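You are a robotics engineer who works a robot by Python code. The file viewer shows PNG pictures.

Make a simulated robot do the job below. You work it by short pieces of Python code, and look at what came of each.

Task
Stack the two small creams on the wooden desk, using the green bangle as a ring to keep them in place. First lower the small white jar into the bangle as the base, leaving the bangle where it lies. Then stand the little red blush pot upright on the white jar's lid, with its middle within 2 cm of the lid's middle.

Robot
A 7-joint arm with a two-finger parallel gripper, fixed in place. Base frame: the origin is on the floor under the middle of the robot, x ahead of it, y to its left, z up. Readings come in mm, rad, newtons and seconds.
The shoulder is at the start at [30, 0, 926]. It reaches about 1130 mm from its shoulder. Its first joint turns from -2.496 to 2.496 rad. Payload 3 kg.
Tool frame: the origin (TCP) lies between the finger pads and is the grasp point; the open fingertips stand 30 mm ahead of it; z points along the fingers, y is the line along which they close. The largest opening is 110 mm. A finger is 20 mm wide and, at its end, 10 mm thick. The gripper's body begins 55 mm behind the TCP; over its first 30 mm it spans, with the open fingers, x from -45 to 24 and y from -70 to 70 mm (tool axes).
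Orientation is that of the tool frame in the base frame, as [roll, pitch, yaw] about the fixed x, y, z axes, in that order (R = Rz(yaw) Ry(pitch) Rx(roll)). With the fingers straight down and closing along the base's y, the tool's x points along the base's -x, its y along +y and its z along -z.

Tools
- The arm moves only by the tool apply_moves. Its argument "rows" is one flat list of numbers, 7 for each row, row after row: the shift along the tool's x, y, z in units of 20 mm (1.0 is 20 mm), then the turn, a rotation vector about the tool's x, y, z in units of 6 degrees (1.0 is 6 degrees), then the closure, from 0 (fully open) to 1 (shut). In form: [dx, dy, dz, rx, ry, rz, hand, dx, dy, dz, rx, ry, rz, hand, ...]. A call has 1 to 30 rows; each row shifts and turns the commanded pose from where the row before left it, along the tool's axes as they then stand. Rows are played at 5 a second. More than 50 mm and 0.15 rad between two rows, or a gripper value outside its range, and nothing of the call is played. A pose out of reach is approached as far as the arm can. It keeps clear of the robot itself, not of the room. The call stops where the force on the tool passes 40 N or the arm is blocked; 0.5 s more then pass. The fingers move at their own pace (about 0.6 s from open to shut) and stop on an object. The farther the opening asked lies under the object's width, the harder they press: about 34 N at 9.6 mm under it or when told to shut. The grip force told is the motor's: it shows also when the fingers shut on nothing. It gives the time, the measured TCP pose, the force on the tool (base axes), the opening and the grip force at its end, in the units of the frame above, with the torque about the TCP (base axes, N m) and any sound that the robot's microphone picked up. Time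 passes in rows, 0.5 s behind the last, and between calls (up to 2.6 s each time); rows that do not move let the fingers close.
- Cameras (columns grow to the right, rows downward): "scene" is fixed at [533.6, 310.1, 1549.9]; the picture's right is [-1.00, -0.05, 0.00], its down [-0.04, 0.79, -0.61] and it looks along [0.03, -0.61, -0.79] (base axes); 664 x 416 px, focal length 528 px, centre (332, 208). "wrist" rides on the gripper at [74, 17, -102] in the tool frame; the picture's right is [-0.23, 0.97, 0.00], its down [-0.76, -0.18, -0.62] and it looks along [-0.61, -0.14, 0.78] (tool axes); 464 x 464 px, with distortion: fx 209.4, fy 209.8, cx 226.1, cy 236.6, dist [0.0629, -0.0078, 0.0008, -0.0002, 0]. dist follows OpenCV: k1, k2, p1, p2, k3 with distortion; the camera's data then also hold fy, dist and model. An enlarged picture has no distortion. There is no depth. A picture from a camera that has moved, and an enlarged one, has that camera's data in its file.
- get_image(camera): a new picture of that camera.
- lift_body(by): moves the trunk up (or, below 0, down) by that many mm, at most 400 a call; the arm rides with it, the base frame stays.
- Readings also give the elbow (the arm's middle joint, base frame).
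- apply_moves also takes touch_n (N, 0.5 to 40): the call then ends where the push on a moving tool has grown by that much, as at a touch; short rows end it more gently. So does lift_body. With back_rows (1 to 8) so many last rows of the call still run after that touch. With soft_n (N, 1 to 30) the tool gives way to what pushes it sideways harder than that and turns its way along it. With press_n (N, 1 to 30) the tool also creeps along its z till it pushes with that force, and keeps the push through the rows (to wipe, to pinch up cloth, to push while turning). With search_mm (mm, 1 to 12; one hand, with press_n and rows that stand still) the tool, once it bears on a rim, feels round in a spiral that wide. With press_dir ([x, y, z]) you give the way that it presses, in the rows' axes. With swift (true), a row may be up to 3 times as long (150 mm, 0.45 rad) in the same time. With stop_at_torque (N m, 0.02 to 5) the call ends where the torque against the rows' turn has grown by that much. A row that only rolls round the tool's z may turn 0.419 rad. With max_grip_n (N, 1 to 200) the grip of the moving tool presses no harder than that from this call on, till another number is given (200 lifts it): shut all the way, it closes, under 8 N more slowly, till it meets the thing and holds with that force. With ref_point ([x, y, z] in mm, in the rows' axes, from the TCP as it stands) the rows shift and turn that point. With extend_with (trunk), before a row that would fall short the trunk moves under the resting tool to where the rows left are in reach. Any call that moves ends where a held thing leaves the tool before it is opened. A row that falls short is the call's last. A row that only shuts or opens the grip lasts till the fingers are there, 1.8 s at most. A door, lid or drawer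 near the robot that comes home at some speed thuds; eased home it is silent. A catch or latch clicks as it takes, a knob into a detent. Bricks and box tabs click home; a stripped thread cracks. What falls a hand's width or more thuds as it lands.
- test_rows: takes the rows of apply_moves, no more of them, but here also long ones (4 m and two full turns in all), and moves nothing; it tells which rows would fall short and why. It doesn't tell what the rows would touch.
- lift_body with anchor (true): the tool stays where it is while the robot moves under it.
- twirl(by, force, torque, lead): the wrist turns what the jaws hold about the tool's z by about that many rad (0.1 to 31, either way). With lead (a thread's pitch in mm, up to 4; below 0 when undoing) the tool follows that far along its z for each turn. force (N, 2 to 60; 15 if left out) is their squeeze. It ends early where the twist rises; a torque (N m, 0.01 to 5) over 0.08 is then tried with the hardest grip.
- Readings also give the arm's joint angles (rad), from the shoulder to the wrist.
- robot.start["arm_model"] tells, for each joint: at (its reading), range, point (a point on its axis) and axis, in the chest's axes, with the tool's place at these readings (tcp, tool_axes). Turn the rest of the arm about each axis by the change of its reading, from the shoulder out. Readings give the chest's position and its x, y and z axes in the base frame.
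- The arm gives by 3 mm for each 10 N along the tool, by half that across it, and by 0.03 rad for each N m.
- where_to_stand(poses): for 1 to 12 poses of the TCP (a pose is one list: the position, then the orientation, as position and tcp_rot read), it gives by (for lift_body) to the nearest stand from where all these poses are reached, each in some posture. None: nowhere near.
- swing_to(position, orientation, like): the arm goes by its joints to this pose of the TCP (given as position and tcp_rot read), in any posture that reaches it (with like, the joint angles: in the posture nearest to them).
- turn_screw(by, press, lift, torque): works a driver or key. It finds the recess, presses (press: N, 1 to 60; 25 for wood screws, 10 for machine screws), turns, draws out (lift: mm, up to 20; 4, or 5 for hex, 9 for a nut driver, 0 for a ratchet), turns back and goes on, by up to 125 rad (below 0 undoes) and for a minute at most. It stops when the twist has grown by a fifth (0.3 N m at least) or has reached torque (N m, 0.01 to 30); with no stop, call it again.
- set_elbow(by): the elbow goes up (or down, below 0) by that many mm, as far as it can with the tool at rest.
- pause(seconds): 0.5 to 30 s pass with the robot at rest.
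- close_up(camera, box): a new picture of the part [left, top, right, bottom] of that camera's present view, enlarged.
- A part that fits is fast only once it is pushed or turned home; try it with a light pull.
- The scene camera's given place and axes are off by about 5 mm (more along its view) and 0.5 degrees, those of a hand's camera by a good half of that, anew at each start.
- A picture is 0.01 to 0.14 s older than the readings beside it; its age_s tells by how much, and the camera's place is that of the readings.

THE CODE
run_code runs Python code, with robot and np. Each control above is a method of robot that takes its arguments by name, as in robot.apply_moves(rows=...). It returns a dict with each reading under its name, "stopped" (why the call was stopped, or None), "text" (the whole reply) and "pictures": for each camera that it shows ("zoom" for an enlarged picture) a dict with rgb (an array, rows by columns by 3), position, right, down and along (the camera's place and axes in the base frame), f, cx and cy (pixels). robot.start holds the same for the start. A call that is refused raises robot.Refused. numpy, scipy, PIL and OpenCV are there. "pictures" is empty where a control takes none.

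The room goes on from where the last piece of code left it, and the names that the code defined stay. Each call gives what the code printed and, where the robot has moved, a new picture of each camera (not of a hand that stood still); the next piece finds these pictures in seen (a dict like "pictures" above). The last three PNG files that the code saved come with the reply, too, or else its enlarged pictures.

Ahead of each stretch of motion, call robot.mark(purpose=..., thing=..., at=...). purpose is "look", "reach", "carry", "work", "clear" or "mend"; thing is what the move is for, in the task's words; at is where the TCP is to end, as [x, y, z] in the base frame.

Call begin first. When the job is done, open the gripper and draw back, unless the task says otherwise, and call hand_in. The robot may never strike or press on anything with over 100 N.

Request:
begin()

```text
The code runs in /workdir/runs/start0.
clock: 0.0
position: [336.1, -496.2, 993.2]
tcp_rot: [3.141, 0.002, -3.142]
contact_force: [-0.5, 0.5, 0.4]
torque: [0.06, -0.03, 0.0]
finger_gap: 110.1
finger_force: 0.1
joint angles: [0.84, 0.22, 0.157, 0.325, -0.269, 0.389, -0.929]
elbow: [216.4, -333.7, 1361.4]
trunk travel left (down, up): [-304.0, 186.0]
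chest position: [-0.2, -0.5, 1008.6]
chest axes: [[1.0, 0.0, -0.0004], [0.0, 1.0, 0.0001], [0.0004, -0.0001, 1.0]]
at 0 s; pictures: scene, wrist
```

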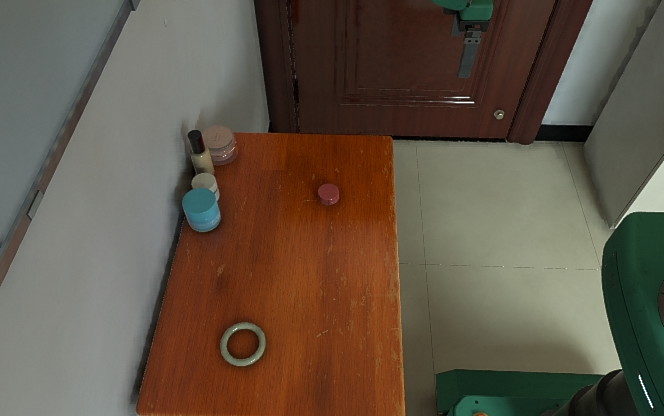

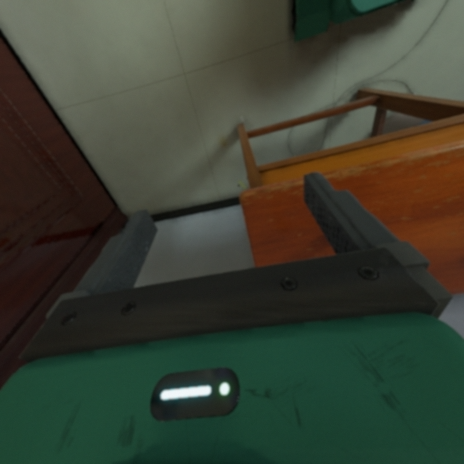

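```python
from PIL import Image
print(robot.start.keys())
for k,v in robot.start.items():
    if k not in('pictures',): print(k,v)
for k,p in robot.start['pictures'].items():
    print(k,{a:b for a,b in p.items() if a!='rgb'})
z1=robot.close_up(camera='scene',box=[160,115,270,245])['pictures']['zoom']
z2=robot.close_up(camera='scene',box=[295,165,365,225])['pictures']['zoom']
z3=robot.close_up(camera='scene',box=[198,305,288,385])['pictures']['zoom']
for z in (z1,z2,z3): print(z['rgb'].shape,{a:b for a,b in z.items() if a!='rgb'})
```

```text
dict_keys(['stopped', 'text', 'clock', 'position', 'tcp_rot', 'contact_force', 'torque', 'finger_gap', 'finger_force', 'joint angles', 'elbow', 'trunk travel left (down, up)', 'chest position', 'chest axes', 'pictures', 'arm_model'])
stopped None
text clock: 0.0
position: [336.1, -496.2, 993.2]
tcp_rot: [3.141, 0.002, -3.142]
contact_force: [-0.5, 0.5, 0.4]
torque: [0.06, -0.03, 0.0]
finger_gap: 110.1
finger_force: 0.1
joint angles: [0.84, 0.22, 0.157, 0.325, -0.269, 0.389, -0.929]
elbow: [216.4, -333.7, 1361.4]
trunk travel left (down, up): [-304.0, 186.0]
chest position: [-0.2, -0.5, 1008.6]
chest axes: [[1.0, 0.0, -0.0004], [0.0, 1.0, 0.0001], [0.0004, -0.0001, 1.0]]
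clock 0.0
position [336.1, -496.2, 993.2]
tcp_rot [3.141, 0.002, -3.142]
contact_force [-0.5, 0.5, 0.4]
torque [0.06, -0.03, 0.0]
finger_gap 110.1
finger_force 0.1
joint angles [0.84, 0.22, 0.157, 0.325, -0.269, 0.389, -0.929]
elbow [216.4, -333.7, 1361.4]
trunk travel left (down, up) [-304.0, 186.0]
chest position [-0.2, -0.5, 1008.6]
chest axes [[1.0, 0.0, -0.0004], [0.0, 1.0, 0.0001], [0.0004, -0.0001, 1.0]]
arm_model {'at': [0.8395, 0.22009, 0.15743, 0.32515, -0.26878, 0.38991, -0.92939], 'range': [[-2.46091, 2.46091], [-0.41888, 0.64577], [-0.62832, 0.62832], [-0.29671, 0.64577], [-2.86234, 2.86234], [-0.68068, 0.68068], [-3.00197, 3.00197]], 'point': [[29.7, 0.1, -83.5], [60.6, -34.4, 136.9], [110.7, -107.3, 249.9], [215.1, -333.8, 351.1], [254.7, -386.9, 323.0], [336.2, -495.9, 180.6], [336.2, -495.9, 120.6]], 'axis': [[0.0004, -0.0001, -1.0], [2.2328, 2.0036, 0.0007], [1.0554, -1.1758, -1.2262], [3.3377, 1.9752, 0.979], [0.551, -0.7376, -0.3904], [2.4037, 1.7951, 0.0009], [0.0004, 0.0, -1.0]], 'slides': [False, False, False, False, False, False, False], 'tcp': [336.3, -495.9, -14.4], 'tool_axes': [[-1.0, 0.0, -0.0004], [0.0, 1.0, 0.0], [0.0004, 0.0, -1.0]]}
scene {'position': array([ 533.6,  310.1, 1549.9]), 'right': array([-0.9987, -0.0501,  0.    ]), 'down': array([-0.0398,  0.7928, -0.6082]), 'along': array([ 0.0305, -0.6075, -0.7938]), 'f': 528.5, 'cx': 332.0, 'cy': 208.0, 'age_s': 0.105}
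wrist {'position': array([ 263.5, -478.8, 1095.2]), 'right': array([ 0.2259,  0.9742, -0.0017]), 'down': array([ 0.7623, -0.1756,  0.623 ]), 'along': array([ 0.6066, -0.142 , -0.7822]), 'f': 209.4, 'cx': 226.1, 'cy': 236.6, 'fy': 209.8, 'dist': array([ 0.0629, -0.0078,  0.0008, -0.0002,  0.    ]), 'model': 'radial', 'age_s': 0.032}
(416, 664, 3) {'position': array([ 533.6,  310.1, 1549.9]), 'right': array([-0.9987, -0.0501,  0.    ]), 'down': array([-0.0398,  0.7928, -0.6082]), 'along': array([ 0.0305, -0.6075, -0.7938]), 'f': 1691.3, 'cx': 706.4, 'cy': 297.6, 'age_s': 0.105}
(416, 664, 3) {'position': array([ 533.6,  310.1, 1549.9]), 'right': array([-0.9987, -0.0501,  0.    ]), 'down': array([-0.0398,  0.7928, -0.6082]), 'along': array([ 0.0305, -0.6075, -0.7938]), 'f': 3664.5, 'cx': 345.9, 'cy': 298.1, 'age_s': 0.105}
(416, 664, 3) {'position': array([ 533.6,  310.1, 1549.9]), 'right': array([-0.9987, -0.0501,  0.    ]), 'down': array([-0.0398,  0.7928, -0.6082]), 'along': array([ 0.0305, -0.6075, -0.7938]), 'f': 2748.3, 'cx': 794.8, 'cy': -504.4, 'age_s': 0.105}
at 0 s; pictures: 002_zoom.png, 003_zoom.png, 004_zoom.png
```

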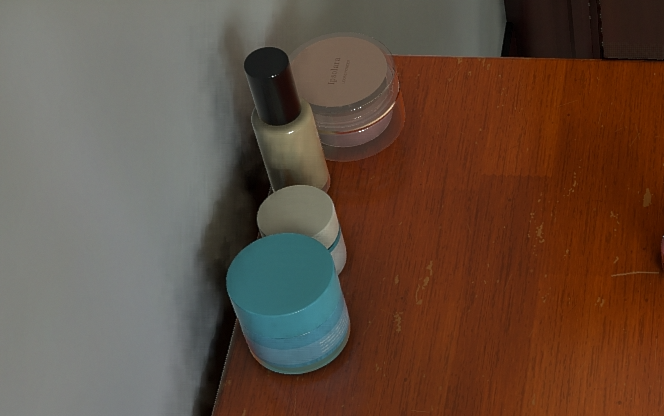

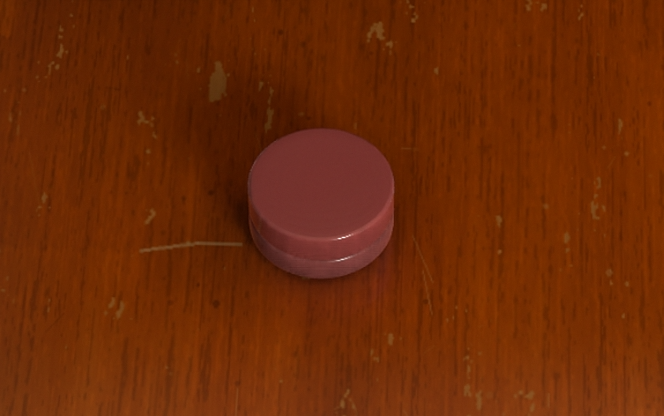

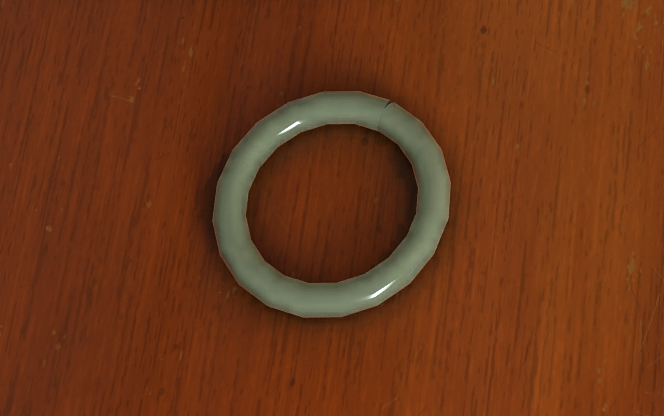

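```python
import cv2
from scipy.spatial.transform import Rotation as Rot
def ray(p,u,v):
    if 'dist' in p and p.get('dist') is not None:
        K=np.array([[p['f'],0,p['cx']],[0,p.get('fy',p['f']),p['cy']],[0,0,1]])
        x,y=cv2.undistortPoints(np.array([[[u,v]]],float),K,np.array(p['dist'],float))[0,0]
    else:
        x=(u-p['cx'])/p['f'];y=(v-p['cy'])/p.get('fy',p['f'])
    d=x*np.array(p['right'])+y*np.array(p['down'])+np.array(p['along'])
    return np.array(p['position'],float),d/np.linalg.norm(d)
def onz(p,u,v,z):
    o,d=ray(p,u,v);return o+d*(z-o[2])/d[2]
def proj(p,P):
    P=np.atleast_2d(P)-np.array(p['position'])
    c=np.stack([P@p['right'],P@p['down'],P@p['along']],1)
    K=np.array([[p['f'],0,p['cx']],[0,p.get('fy',p['f']),p['cy']],[0,0,1]])
    D=np.array(p['dist'],float) if p.get('dist') is not None else np.zeros(5)
    return cv2.projectPoints(c,np.zeros(3),np.zeros(3),K,D)[0][:,0]
def tri(rays):
    A=np.zeros((3,3));b=np.zeros(3)
    for o,d in rays:
        M=np.eye(3)-np.outer(d,d);A+=M;b+=M@o
    P=np.linalg.solve(A,b)
    return P,[np.linalg.norm(np.cross(P-o,d)) for o,d in rays]
S=robot.start['pictures']['scene'];W=robot.start['pictures']['wrist']
print(tri([ray(S,391,137),ray(W,241,194)]))
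za=robot.close_up(camera='scene',box=[360,115,430,175])['pictures']['zoom']
zb=robot.close_up(camera='wrist',box=[205,150,305,250])['pictures']['zoom']
zc=robot.close_up(camera='wrist',box=[230,60,464,330])['pictures']['zoom']
```

```text
(array([ 445.64151057, -495.04711103,  749.49297601]), [np.float64(4.061881242326236), np.float64(4.061881242326188)])
at 0 s; pictures: 005_zoom.png, 006_zoom.png, 007_zoom.png
```

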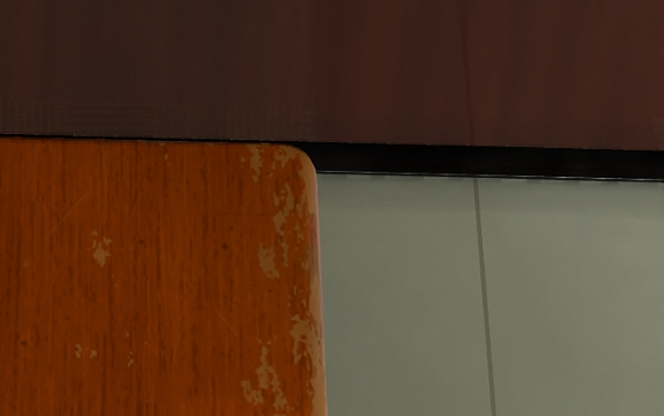

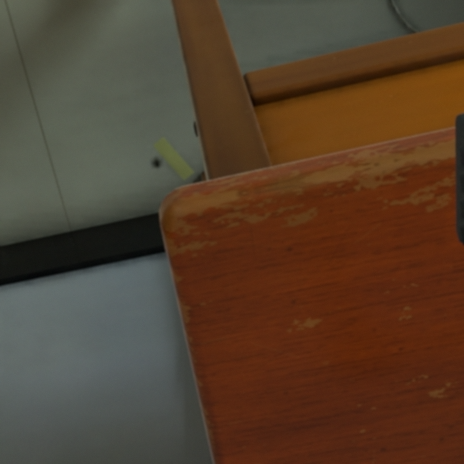

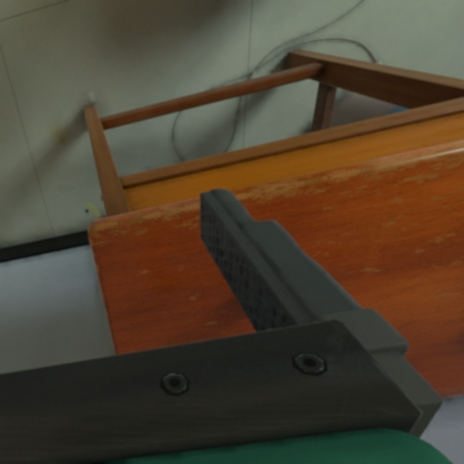

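```python
print(tri([ray(za,316,144),ray(zb,153,190)]))
print(tri([ray(za,101,250),ray(zb,306,324)]))
print(tri([ray(za,266,262),ray(zb,303,218)]))
zj=robot.close_up(camera='scene',box=[168,168,240,238])['pictures']['zoom']
zk=robot.close_up(camera='scene',box=[175,120,245,190])['pictures']['zoom']
for n,z in (('zj',zj),('zk',zk)):
    im=Image.fromarray(np.clip(z['rgb'].astype(float)*1.6,0,255).astype(np.uint8)).crop((140,0,540,416)).resize((1000,1040),Image.LANCZOS);im.save(n+'.png')
for uv in [(136,415),(178,245),(240,133),(391,137),(404,415),(243,344),(329,197)]:
    print(uv,onz(S,*uv,750))
```

```text
(array([ 441.0796688 , -500.21200418,  747.42672954]), [np.float64(4.96951830319557), np.float64(4.969518303195472)])
(array([ 509.00599268, -447.54121163,  754.90969552]), [np.float64(1.899242981978686), np.float64(1.8992429819785646)])
(array([ 459.45770464, -444.19578007,  755.45128359]), [np.float64(2.564124384853851), np.float64(2.5641243848537716)])
(136, 415) [832.2324454   94.31624529 750.        ]
(178, 245) [ 838.42392886 -203.85854261  750.        ]
(240, 133) [ 771.02886032 -494.09195975  750.        ]
(391, 137) [ 448.62761145 -498.2324653   750.        ]
(404, 415) [439.70147832  74.62484501 750.        ]
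(243, 344) [692.21516177 -22.42401318 750.        ]
(329, 197) [ 571.48592699 -328.59499944  750.        ]
at 0 s; pictures: zj.png, zk.png
```

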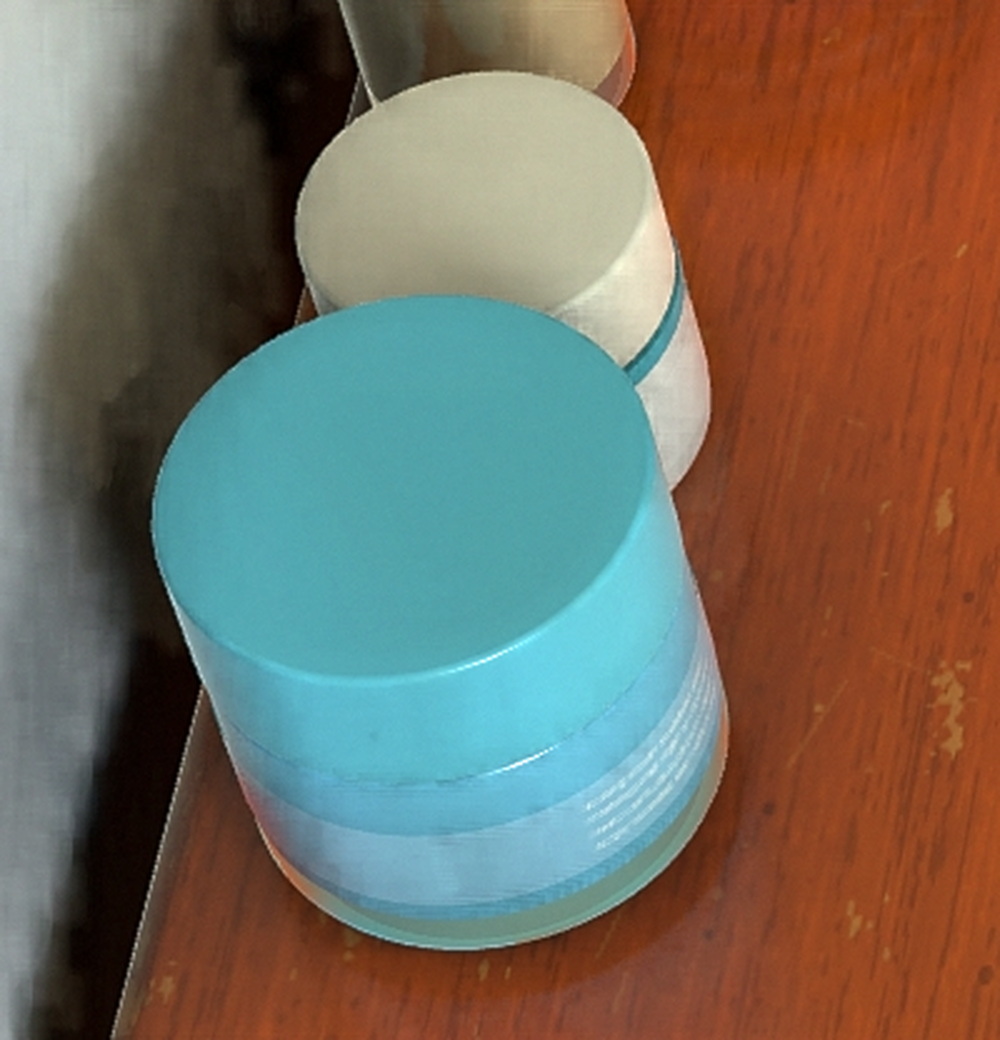

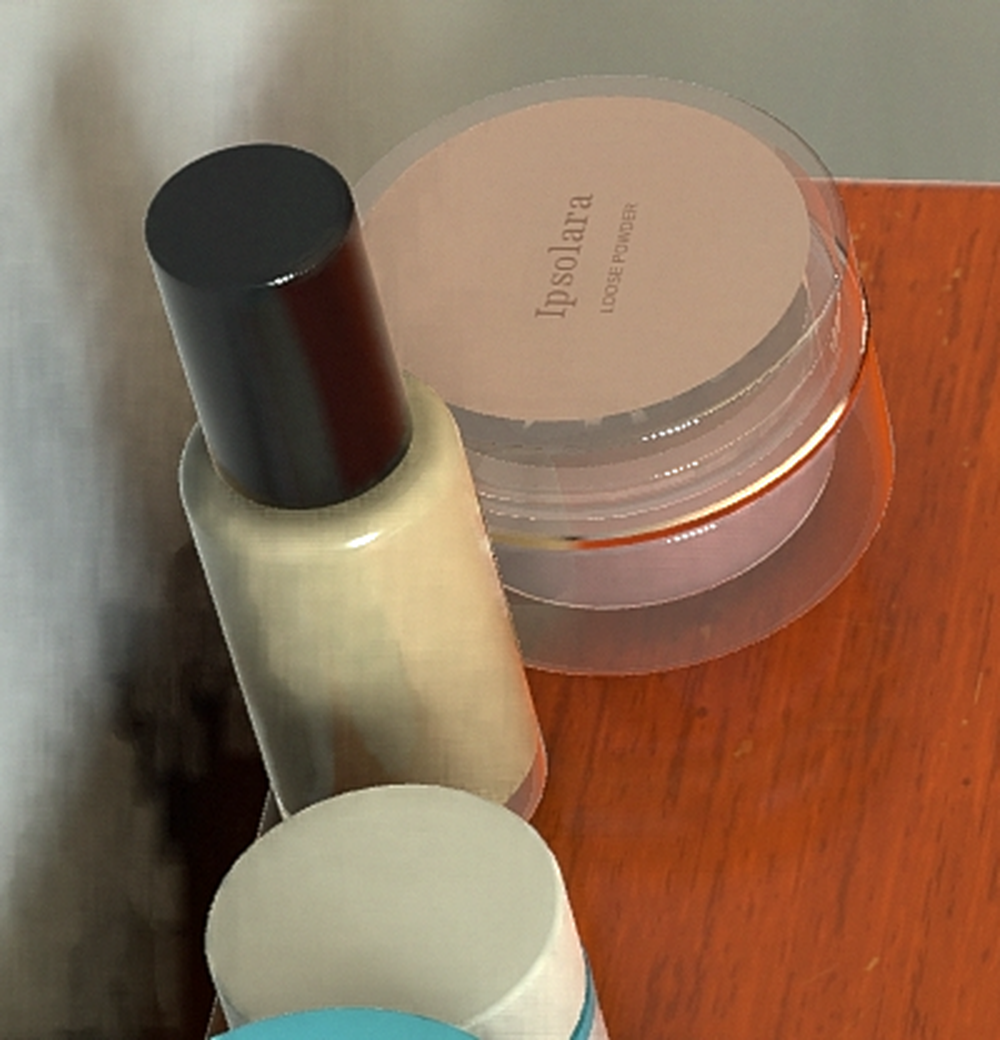

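```python
from scipy.optimize import least_squares
ZD=752.
def cv(pts): return [(140+(x+.5)/2.5-.5,(y+.5)/2.5-.5) for x,y in pts]
def fitcyl(p,top,bot,zd=ZD,h0=40):
    def res(q):
        x,y,r,h=q
        return [np.hypot(*(onz(p,u,v,zd+h)[:2]-[x,y]))-r for u,v in top]+[np.hypot(*(onz(p,u,v,zd)[:2]-[x,y]))-r for u,v in bot]
    c=np.mean([onz(p,u,v,zd+h0) for u,v in top],0)
    s=least_squares(res,[c[0],c[1],25,h0]);return s.x.round(1),np.abs(s.fun).max().round(2)
def fitcirc(p,pts,z):
    Q=np.array([onz(p,u,v,z)[:2] for u,v in pts]);c=Q.mean(0)
    s=least_squares(lambda q:np.hypot(*(Q-q[:2]).T)-q[2],[*c,20]);return s.x.round(1),np.abs(s.fun).max().round(2)
wtop=cv([(297,225),(320,155),(380,103),(490,71),(580,88),(630,128),(650,180),(630,245),(570,298),(310,275)])
wbot=cv([(710,400),(703,440),(690,467),(673,490)])
print('white',fitcyl(zj,wtop,wbot))
btop=cv([(153,520),(190,410),(300,325),(430,295),(560,320),(630,380),(652,460),(620,550),(540,630),(450,672),(370,681),(260,660),(180,600)])
bbot=cv([(728,740),(700,820),(620,895),(540,935),(460,950),(380,940),(310,905)])
print('blue',fitcyl(zj,btop,bbot))
ptop=cv([(360,185),(450,112),(610,74),(750,105),(830,180),(845,250),(800,360),(680,430),(560,447)])
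pbot=cv([(894,470),(870,550),(780,630),(680,668),(600,675),(530,668)])
print('powder',fitcyl(zk,ptop,pbot))
ctop=cv([(146,230),(175,175),(260,143),(330,165),(352,205),(330,255),(290,279),(230,290),(170,272)])
for h in(90,100,110,120):print('cap',h,fitcirc(zk,ctop,ZD+h))
print('bottle base',[onz(zk,u,v,ZD).round(1) for u,v in cv([(547,770),(540,805),(530,820),(285,815)])])
rtop=[(248,186),(262,152),(290,134),(321,128),(360,137),(386,160),(394,185),(380,218),(345,237),(320,240),(285,233),(258,212)]
rbot=[(252,238),(270,262),(295,274),(322,278),(355,272),(380,254),(391,235)]
print('red',fitcyl(z2,rtop,rbot,h0=20))
bo=[(213,218),(225,163),(252,127),(286,103),(324,91),(362,91),(398,103),(425,125),(444,156),(451,190),(446,228),(428,263),(398,292),(360,311),(330,318),(300,317),(268,307),(238,284),(219,254)]
bi=[(247,215),(255,175),(280,143),(310,127),(345,123),(380,131),(405,152),(417,190),(410,230),(385,263),(350,281),(315,284),(280,274),(255,248)]
print('bangle',fitcirc(z3,bo,ZD+5),fitcirc(z3,bi,ZD+5))
print('desk edge',[onz(zj,u,v,ZD).round(1) for u,v in cv([(112,1035),(200,690),(298,315),(357,80)])])
```

```text
white (array([ 805.3, -316.5,   21.8,   44.7]), np.float64(0.47))
blue (array([ 801.3, -263.3,   29.7,   55. ]), np.float64(0.6))
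powder (array([ 801.5, -433. ,   35.5,   44.1]), np.float64(1.04))
cap 90 (array([ 829. , -393.2,   13. ]), np.float64(0.27))
cap 100 (array([ 824.9, -383.3,   12.9]), np.float64(0.26))
cap 110 (array([ 820.7, -373.4,   12.7]), np.float64(0.26))
cap 120 (array([ 816.5, -363.4,   12.5]), np.float64(0.26))
bottle base [array([ 804.5, -380.2,  752. ]), array([ 804.2, -374. ,  752. ]), array([ 805.1, -371.2,  752. ]), array([ 838.2, -370.5,  752. ])]
red (array([ 572.4, -327. ,   19.9,   16.8]), np.float64(0.24))
bangle (array([690.9, -20.1,  36.3]), np.float64(0.51)) (array([690.8, -19.8,  26. ]), np.float64(0.32))
desk edge [array([ 839.2, -218.6,  752. ]), array([ 839.9, -271.5,  752. ]), array([ 840.6, -333.2,  752. ]), array([ 841.3, -374.2,  752. ])]
at 0 s; pictures: none, as the robot has not moved
```

```python
zw=robot.close_up(camera='scene',box=[60,0,360,260])['pictures']['zoom']
zw2=robot.close_up(camera='scene',box=[0,180,300,416])['pictures']['zoom']
for n,z in (('zw',zw),('zw2',zw2)):
    Image.fromarray((255*(z['rgb']/255.)**0.6).astype(np.uint8)).resize((1328,832),Image.LANCZOS).save(n+'.png')
print('skirting (wrist) floor line',[onz(zb,u,v,0).round() for u,v in [(0,247),(158,213)]])
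print('door frame', onz(S,270,128,0))
```

```text
skirting (wrist) floor line [array([ 841., -743.,    0.]), array([ 839., -538.,    0.])]
door frame [ 8.73039431e+02 -1.28374034e+03 -2.27373675e-13]
at 0 s; pictures: zw.png, zw2.png
```

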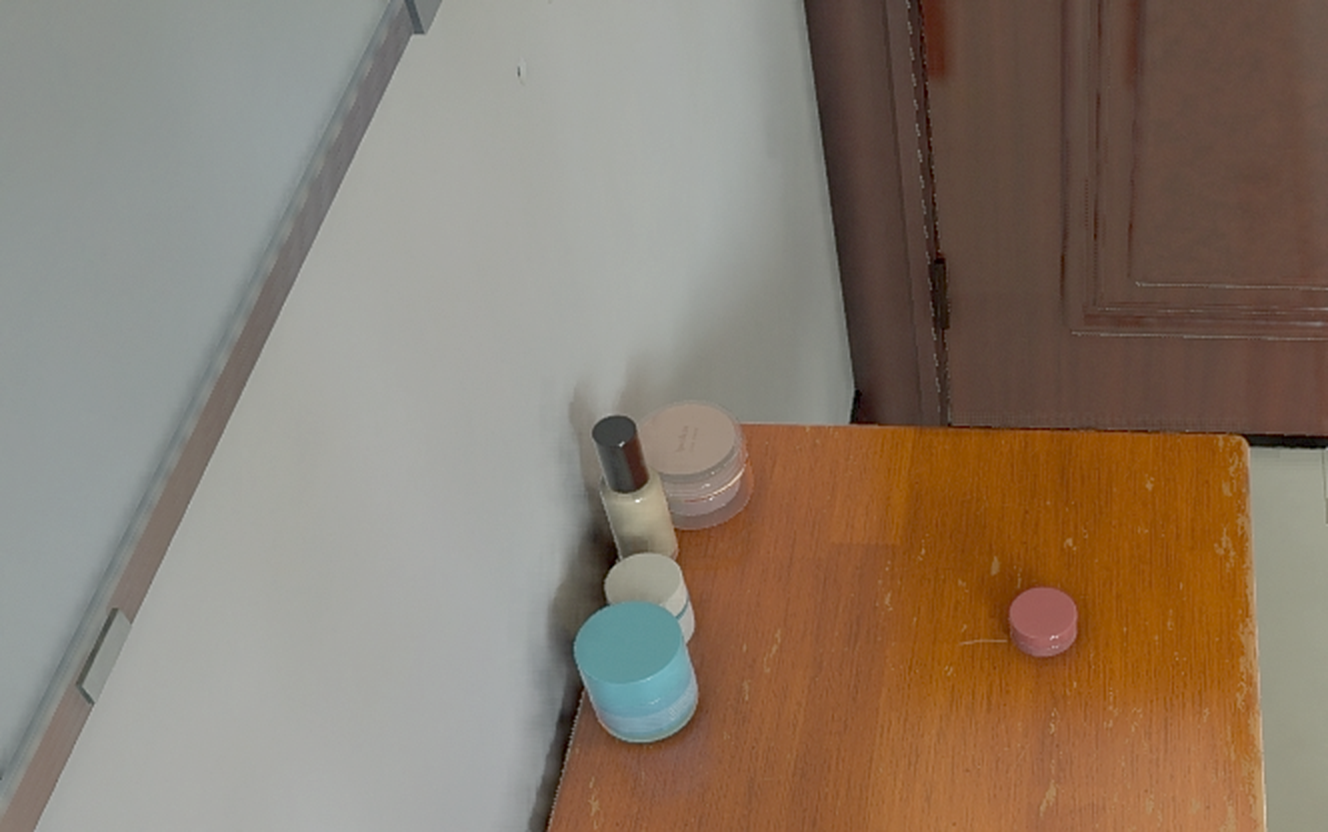

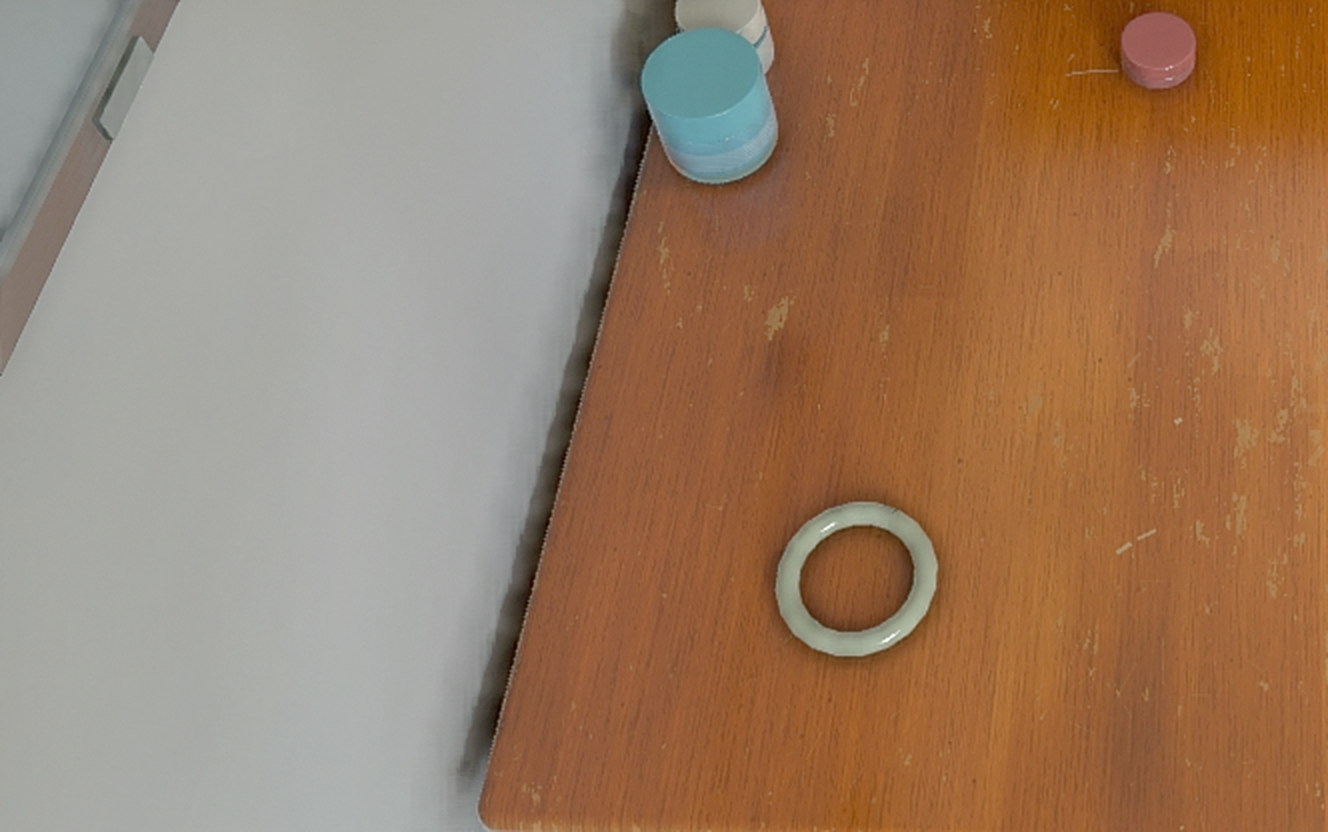

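```python
zg=robot.close_up(camera='scene',box=[410,0,530,90])['pictures']['zoom']
Image.fromarray((255*(zg['rgb']/255.)**0.5).astype(np.uint8)).resize((1328,832),Image.LANCZOS).save('zg.png')
Image.fromarray((255*(W['rgb']/255.)**0.6).astype(np.uint8)).resize((928,928),Image.LANCZOS).save('w.png')
zs=robot.close_up(camera='scene',box=[235,90,305,145])['pictures']['zoom']
Image.fromarray((255*(zs['rgb']/255.)**0.5).astype(np.uint8)).resize((1328,832),Image.LANCZOS).save('zs.png')
def onx(p,u,v,x):
    o,d=ray(p,u,v);return o+d*(x-o[0])/d[0]
print('mirror lower edge',onx(S,0,288,852),onx(S,131,11,856))
print('wrist desk front edge',[onz(zc,u,v,752).round(1) for u,v in [(105,217),(250,187),(460,141)]],[onz(zc,u,v,752).round(1) for u,v in [(90,240),(115,352)]])
```

```text
mirror lower edge [ 852.           87.35494194 1117.19547243] [ 856.         -360.20828904 1119.87574323]
wrist desk front edge [array([ 433.9, -477.4,  752. ]), array([ 434.3, -338.3,  752. ]), array([ 432.5, -161.8,  752. ])] [array([ 456.1, -496.9,  752. ]), array([ 629.1, -495.5,  752. ])]
at 0 s; pictures: zg.png, w.png, zs.png
```

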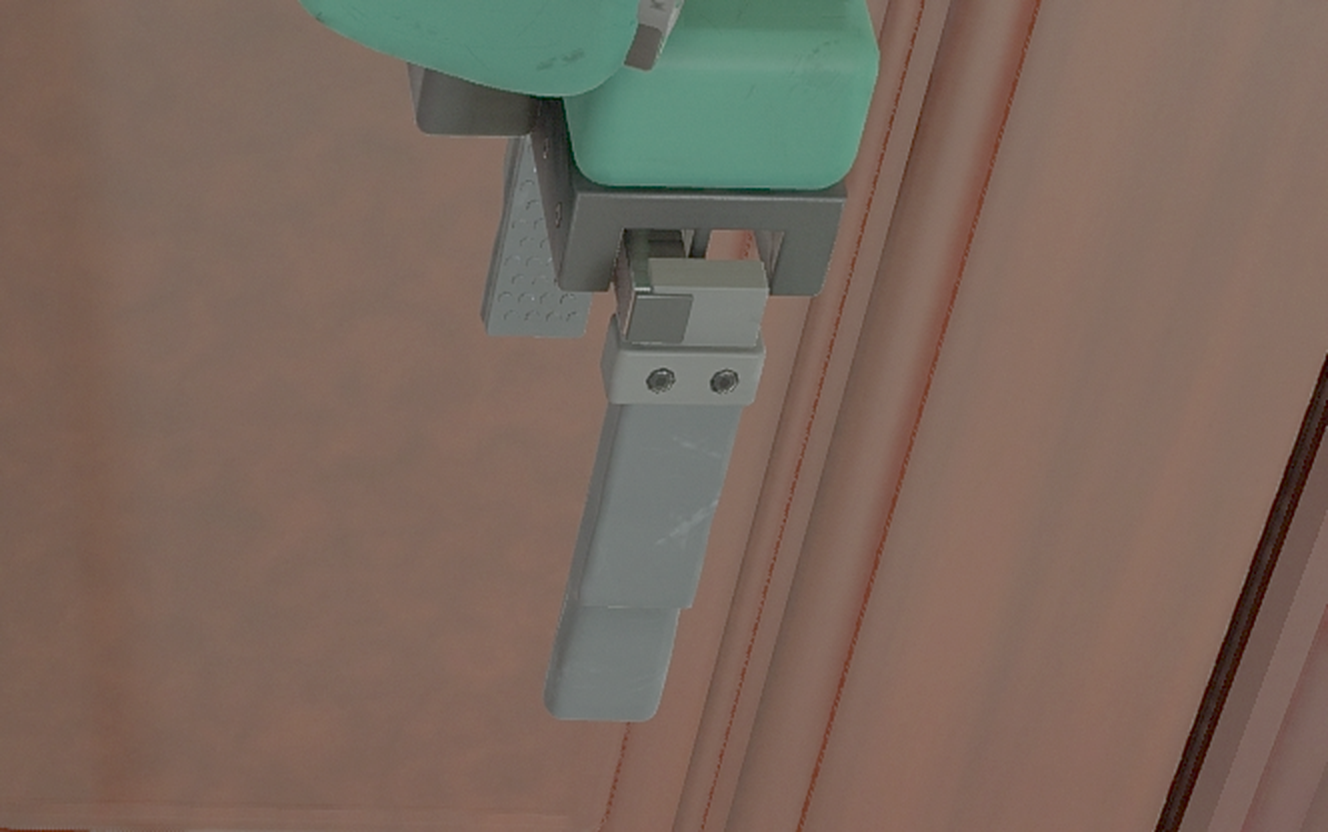

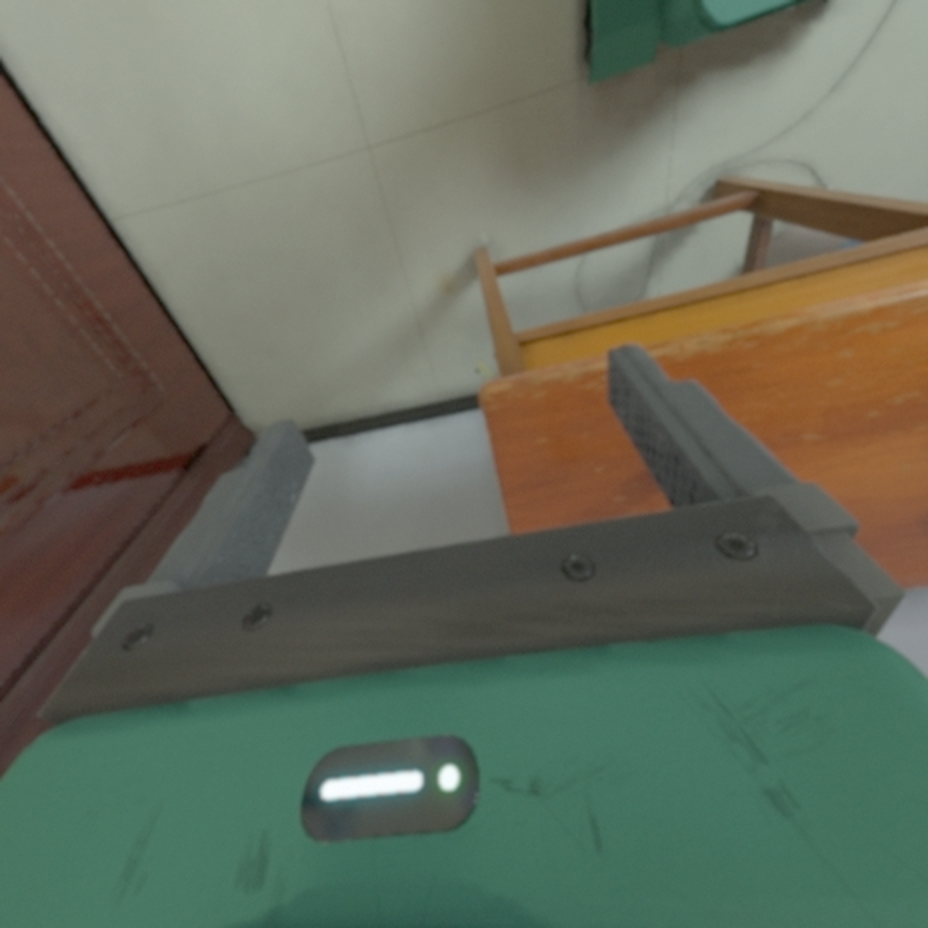

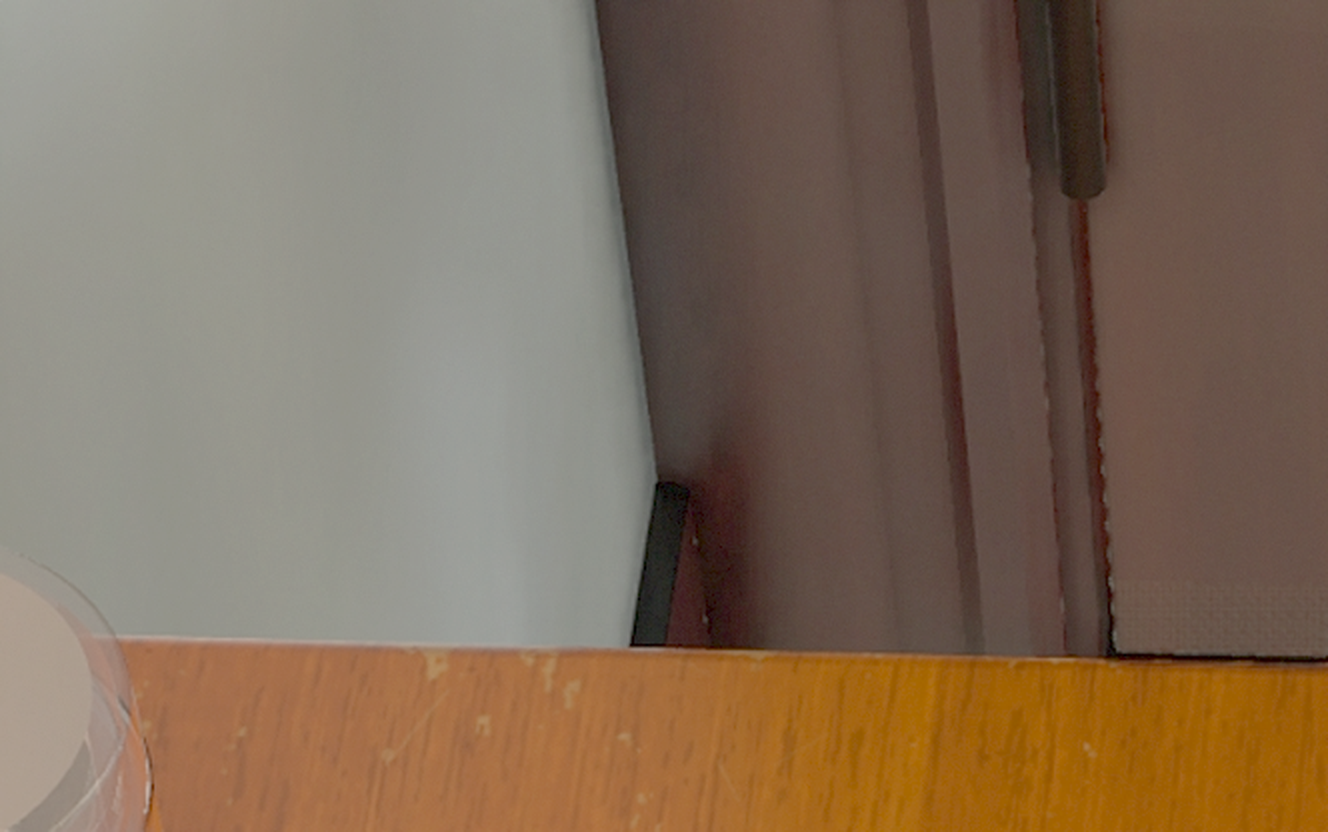

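```python
def pose(r): return np.array(r['position'],float),Rot.from_euler('xyz',r['tcp_rot']).as_matrix()
P0,R0=pose(robot.start)
def tool_pt(p,u,v,P,R,ax,val):
    o,d=ray(p,u,v);o=R.T@(o-P);d=R.T@d
    return (o+d*(val-o[ax])/d[ax]).round(1)
for n,(u,v),x in [('rail tip R',(768,495),23),('rail base R',(874,606),23),('rail tip L',(124,601),23),('rail base L',(40,712),23),('green R',(927,690),21),('green L',(0,778),21),('ftip R in',(609,352),10),('ftip R out',(640,345),10),('f step',(697,381),10),('clamp',(812,485),13),('clamp',(858,526),13),('slide',(902,594),11),('ftip L in',(293,421),10)]:
    print(n,tool_pt(W,u/2,v/2,P0,R0,0,x))
for q in [(10,65,30),(-10,65,30),(-10,-55,30),(10,-55,30)]:
    print(q,(proj(zg,P0+R0@np.array(q))*2).round(),(proj(W,P0+R0@np.array(q))*2).round())
for n,(u,v),y in [('tipR',(658,718),65),('tipL',(552,718),65),('far tip L',(488,335),-55),('far tip R',(585,337),-55),('rail',(820,295),58),('rail',(560,291),58),('rail',(846,197),58),('cowl',(570,96),58),('cowl',(302,5),40),('box',(420,133),20),('box',(528,135),20)]:
    print(n,tool_pt(zg,u/2,v/2,P0,R0,1,y))
print('wall corner',[onz(zs,u/2,v/2,z).round() for (u,v,z) in [(657,482,80),(688,485,80),(657,482,100),(688,485,100),(632,645,100)]])
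```

```text
rail tip R [ 23.   51.8 -56. ]
rail base R [ 23.   52.1 -73.9]
rail tip L [ 23.  -52.2 -57.2]
rail base L [ 23.  -52.4 -74.6]
green R [ 21.   51.6 -81.5]
green L [ 21.  -53.7 -81.3]
ftip R in [10.  53.  25.4]
ftip R out [10.  62.1 25.5]
f step [10.  67.  -1.5]
clamp [ 13.   65.6 -45.9]
clamp [ 13.   65.9 -55.4]
slide [ 11.   64.5 -65.7]
ftip L in [ 10.  -54.   23.7]
(10, 65, 30) [[700. 727.]] [[645. 337.]]
(-10, 65, 30) [[592. 723.]] [[641. 393.]]
(-10, -55, 30) [[533. 340.]] [[319. 456.]]
(10, -55, 30) [[633. 343.]] [[296. 412.]]
tipR [ 1.7 65.  28.2]
tipL [-17.7  65.   29. ]
far tip L [-19.2 -55.   29.2]
far tip R [  0.1 -55.   28.9]
rail [ 12.6  58.  -57.5]
rail [-32.   58.  -56.7]
rail [ 12.5  58.  -76.6]
cowl [-37.4  58.  -93.9]
cowl [-81.5  40.  -98.1]
box [-54.1  20.  -62.3]
box [-35.1  20.  -62.6]
wall corner [array([  862., -1236.,    80.]), array([  853., -1235.,    80.]), array([  857., -1215.,   100.]), array([  849., -1214.,   100.]), array([  856., -1155.,   100.])]
at 0 s; pictures: none, as the robot has not moved
```

```python
zd=robot.close_up(camera='scene',box=[490,105,600,165])['pictures']['zoom']
Image.fromarray((255*(zd['rgb']/255.)**0.5).astype(np.uint8)).resize((1328,832),Image.LANCZOS).save('zd.png')
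from scipy.spatial.transform import Slerp
from scipy.interpolate import CubicSpline
Rdown=np.diag([-1.,1,-1])
def ori(yaw,lean=0.):
    # yaw about base z from the start pose; lean>0: body leans toward -x
    return Rot.from_euler('y',-lean,degrees=True).as_matrix()@Rot.from_euler('z',yaw,degrees=True).as_matrix()@Rdown
def clos(g): return float(np.clip(1-g/110.,0,1))
def mkrows(P,R,poses):
    rows=[]
    for Pn,Rn,g in poses:
        d=R.T@(np.array(Pn)-P);w=Rot.from_matrix(R.T@Rn).as_rotvec()
        assert np.linalg.norm(d)<49 and np.linalg.norm(w)<0.148,(d,w)
        rows+=[*(d/20),*(np.degrees(w)/6),clos(g)];P,R=np.array(Pn,float),Rn
    return [float(x) for x in rows]
def bez(C,s):
    C=[np.array(c,float) for c in C]
    while len(C)>1: C=[a*(1-s)+b*s for a,b in zip(C[:-1],C[1:])]
    return C[0]
def ease(n): return [(1-np.cos(np.pi*i/n))/2 for i in range(1,n+1)]
def path(C,Ra,Rb,ga,gb,n,rs=(0,1)):
    sl=Slerp([0,1],Rot.from_matrix([Ra,Rb]))
    return [(bez(C,s),sl(float(np.clip((s-rs[0])/(rs[1]-rs[0]),0,1))).as_matrix(),ga+(gb-ga)*s) for s in ease(n)]
Rg=ori(90,15);print(Rg.round(2))
pp=path([P0,[560,-380,990],[720,-316,950],[755,-316,872]],R0,Rg,110,64,20)
print(robot.test_rows(rows=mkrows(P0,R0,pp))['text'])
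e=lambda R:list(Rot.from_matrix(R).as_euler('xyz'))
print(robot.where_to_stand(poses=[[790,-316,805]+e(Rg),[770,-316,800]+e(ori(90)),[685,-20,800]+e(ori(90)),[563,-327,785]+e(ori(90)),[685,-20,880]+e(ori(90))])['text'])
```

```text
[[-0.   -0.97  0.26]
 [-1.    0.    0.  ]
 [-0.   -0.26 -0.97]]
every row is in reach
by: None
at 0 s; pictures: scene, wrist, zd.png
```

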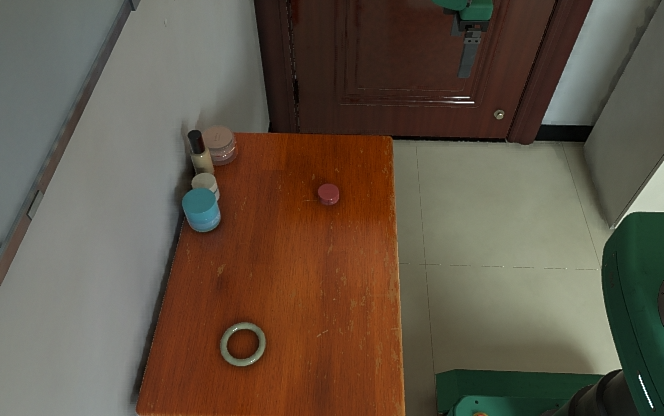

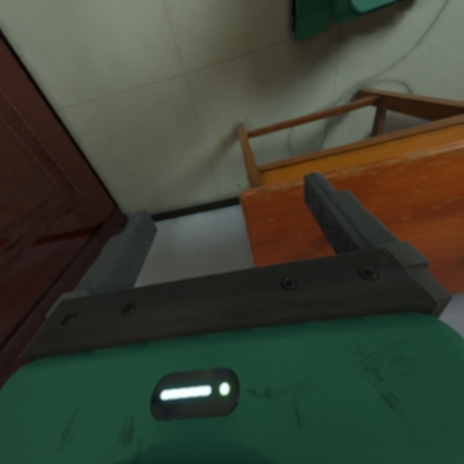

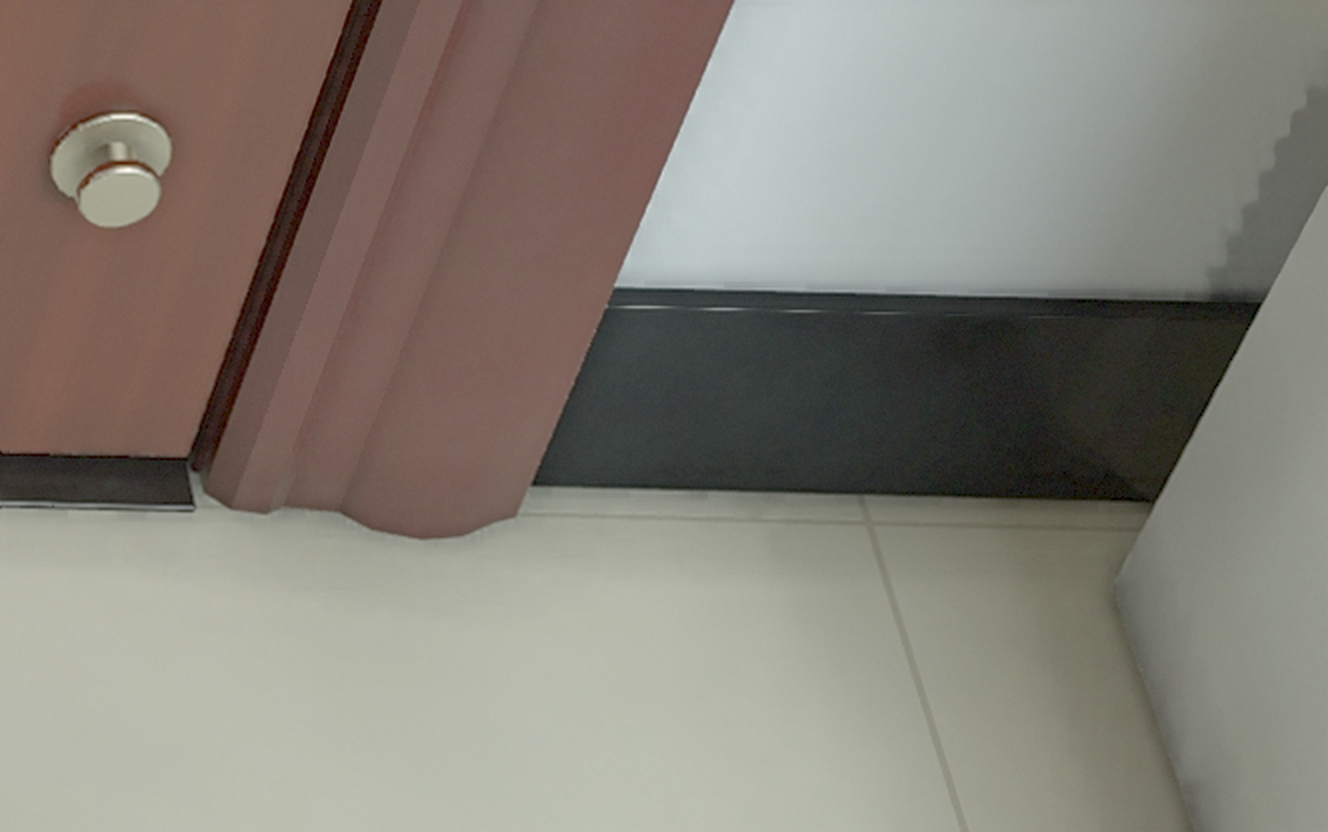

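```python
tests=[([790,-316,805],Rg),([770,-316,800],ori(90)),([685,-20,800],ori(90)),([563,-327,785],ori(90)),([685,-20,880],ori(90)),([685,-20,800],Rg)]
def longrow(P,R,Pn,Rn,g=60):
    d=R.T@(np.array(Pn)-P);w=Rot.from_matrix(R.T@Rn).as_rotvec()
    return [float(x) for x in [*(d/20),*(np.degrees(w)/6),clos(g)]]
for Pn,Rn in tests:
    print(Pn,robot.where_to_stand(poses=[[float(x) for x in Pn+e(Rn)]])['text'].replace('\n',' '),'|',robot.test_rows(rows=mkrows(P0,R0,pp)+longrow(pp[-1][0],Rg,Pn,Rn))['text'])
fr=onz(zd,518/2,517/2,0);print('frame',fr,onz(zd,535/2,485/2,0),onz(zd,1150/2,500/2,0))
def ony(p,u,v,y):
    o,d=ray(p,u,v);return o+d*(y-o[1])/d[1]
for y in (-1200,-1215,-1230):
    print(ony(zs,657/2,482/2,y).round(1),ony(zs,595/2,0,y).round(1),ony(zw,804/2,0,y).round(1))
```

```text
[790, -316, 805] by: 0.0 | every row is in reach
[770, -316, 800] by: None | would fall short: row 21 (row 21: the arm can't take that pose from this posture; short by 32.0 mm and 0.122 rad; no clear posture reaches the last pose from here; it does with the tool turned by [0.0, -0.262, 0.0] rad about the base axes; with extend_with the robot looks for a place from which the rows are in reach)
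[685, -20, 800] by: 0.0 | every row is in reach
[563, -327, 785] by: 0.0 | every row is in reach
[685, -20, 880] by: 0.0 | every row is in reach
[685, -20, 800] by: 0.0 | every row is in reach
frame [ -208.04309821 -1248.61565517     0.        ] [ -216.52580248 -1264.14334976     0.        ] [ -423.07831732 -1267.40998364     0.        ]
[  853.9 -1200.    114.4] [  854.1 -1200.    273. ] [  854.8 -1200.    632. ]
[  857.1 -1215.    100.1] [  857.3 -1215.    260.3] [  858.  -1215.    622.8]
[  860.3 -1230.     85.9] [  860.4 -1230.    247.6] [  861.2 -1230.    613.7]
at 0 s; pictures: scene, wrist
```

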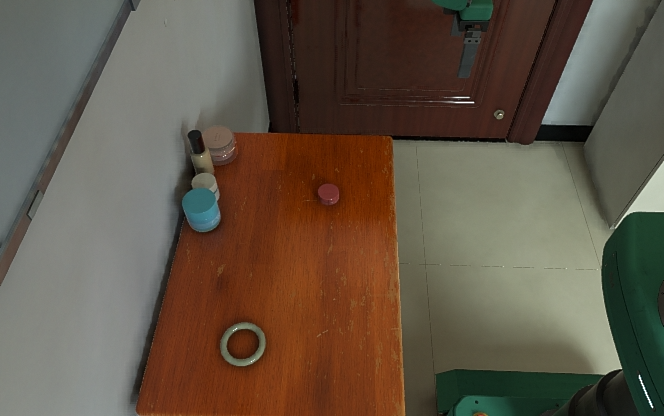

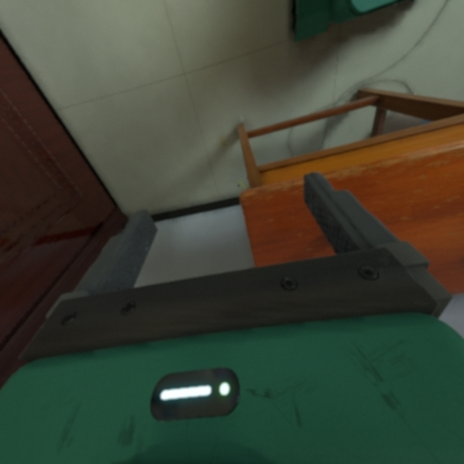

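```python
Ppre=np.array([770.,-316,858])
pp=path([P0,[540,-385,985],[745,-316,945],Ppre],R0,Rg,110,57,20)
rows=mkrows(P0,R0,pp)
t=robot.test_rows(rows=rows+longrow(Ppre,Rg,[792,-318,806],Rg))['text'];print(t)
if 'every row' in t:
    robot.mark(purpose='reach',thing='small white jar',at=[float(x) for x in Ppre])
    r=robot.apply_moves(rows=rows);print(r['text'])
    Pc,Rc=Ppre,Rg
```

```text
every row is in reach
clock: 5.0
position: [769.6, -316.0, 858.1]
tcp_rot: [-2.881, 0.003, -1.569]
contact_force: [-0.6, -0.2, -0.2]
torque: [0.02, -0.02, 0.03]
finger_gap: 57.5
finger_force: 0.1
joint angles: [0.405, 0.468, 0.026, 0.073, 0.115, 0.403, -2.059]
elbow: [500.1, -219.7, 1159.2]
joints allow a turn about the tool's z of: [5.061, -1.047]
trunk travel left (down, up): [-304.0, 186.0]
chest position: [0.1, -0.4, 1008.6]
chest axes: [[1.0, 0.0, -0.0007], [0.0, 1.0, 0.0], [0.0007, 0.0, 1.0]]
at 5 s; pictures: scene, wrist
```

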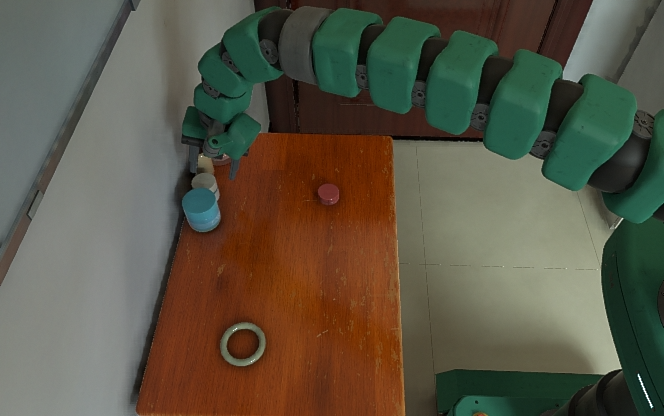

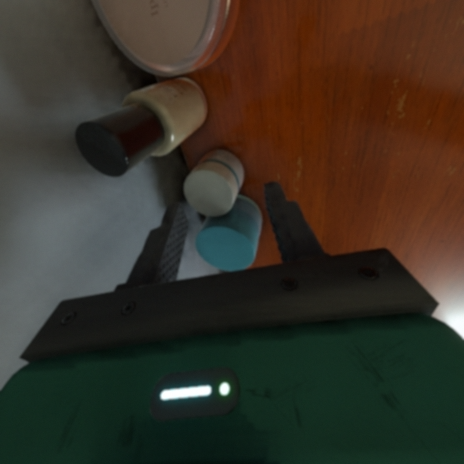

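```python
def sv(z,n,k=2,g=0.6):
    a=(255*(z['rgb']/255.)**g).astype(np.uint8);Image.fromarray(a).resize((a.shape[1]*k,a.shape[0]*k),Image.LANCZOS).save(n+'.png')
def h2(pts,k=2): return [((x+.5)/k-.5,(y+.5)/k-.5) for x,y in pts]
P1,R1=pose(r);W1=seen['wrist'];S1=seen['scene']
a1=robot.close_up(camera='scene',box=[165,125,255,215])['pictures']['zoom'];sv(a1,'a1')
b1=robot.close_up(camera='wrist',box=[150,130,300,280])['pictures']['zoom'];sv(b1,'b1')
c1=robot.close_up(camera='wrist',box=[0,0,300,300])['pictures']['zoom'];sv(c1,'c1')
print({k:v for k,v in b1.items() if k!='rgb'})
```

```text
{'position': array([ 728.2, -390.3,  952.4]), 'right': array([-0.9412,  0.2255, -0.2516]), 'down': array([0.0087, 0.7606, 0.6491]), 'along': array([ 0.3378,  0.6087, -0.7179]), 'f': 653.4, 'cx': 235.2, 'cy': 328.3, 'age_s': 0.033}
at 5 s; pictures: a1.png, b1.png, c1.png
```

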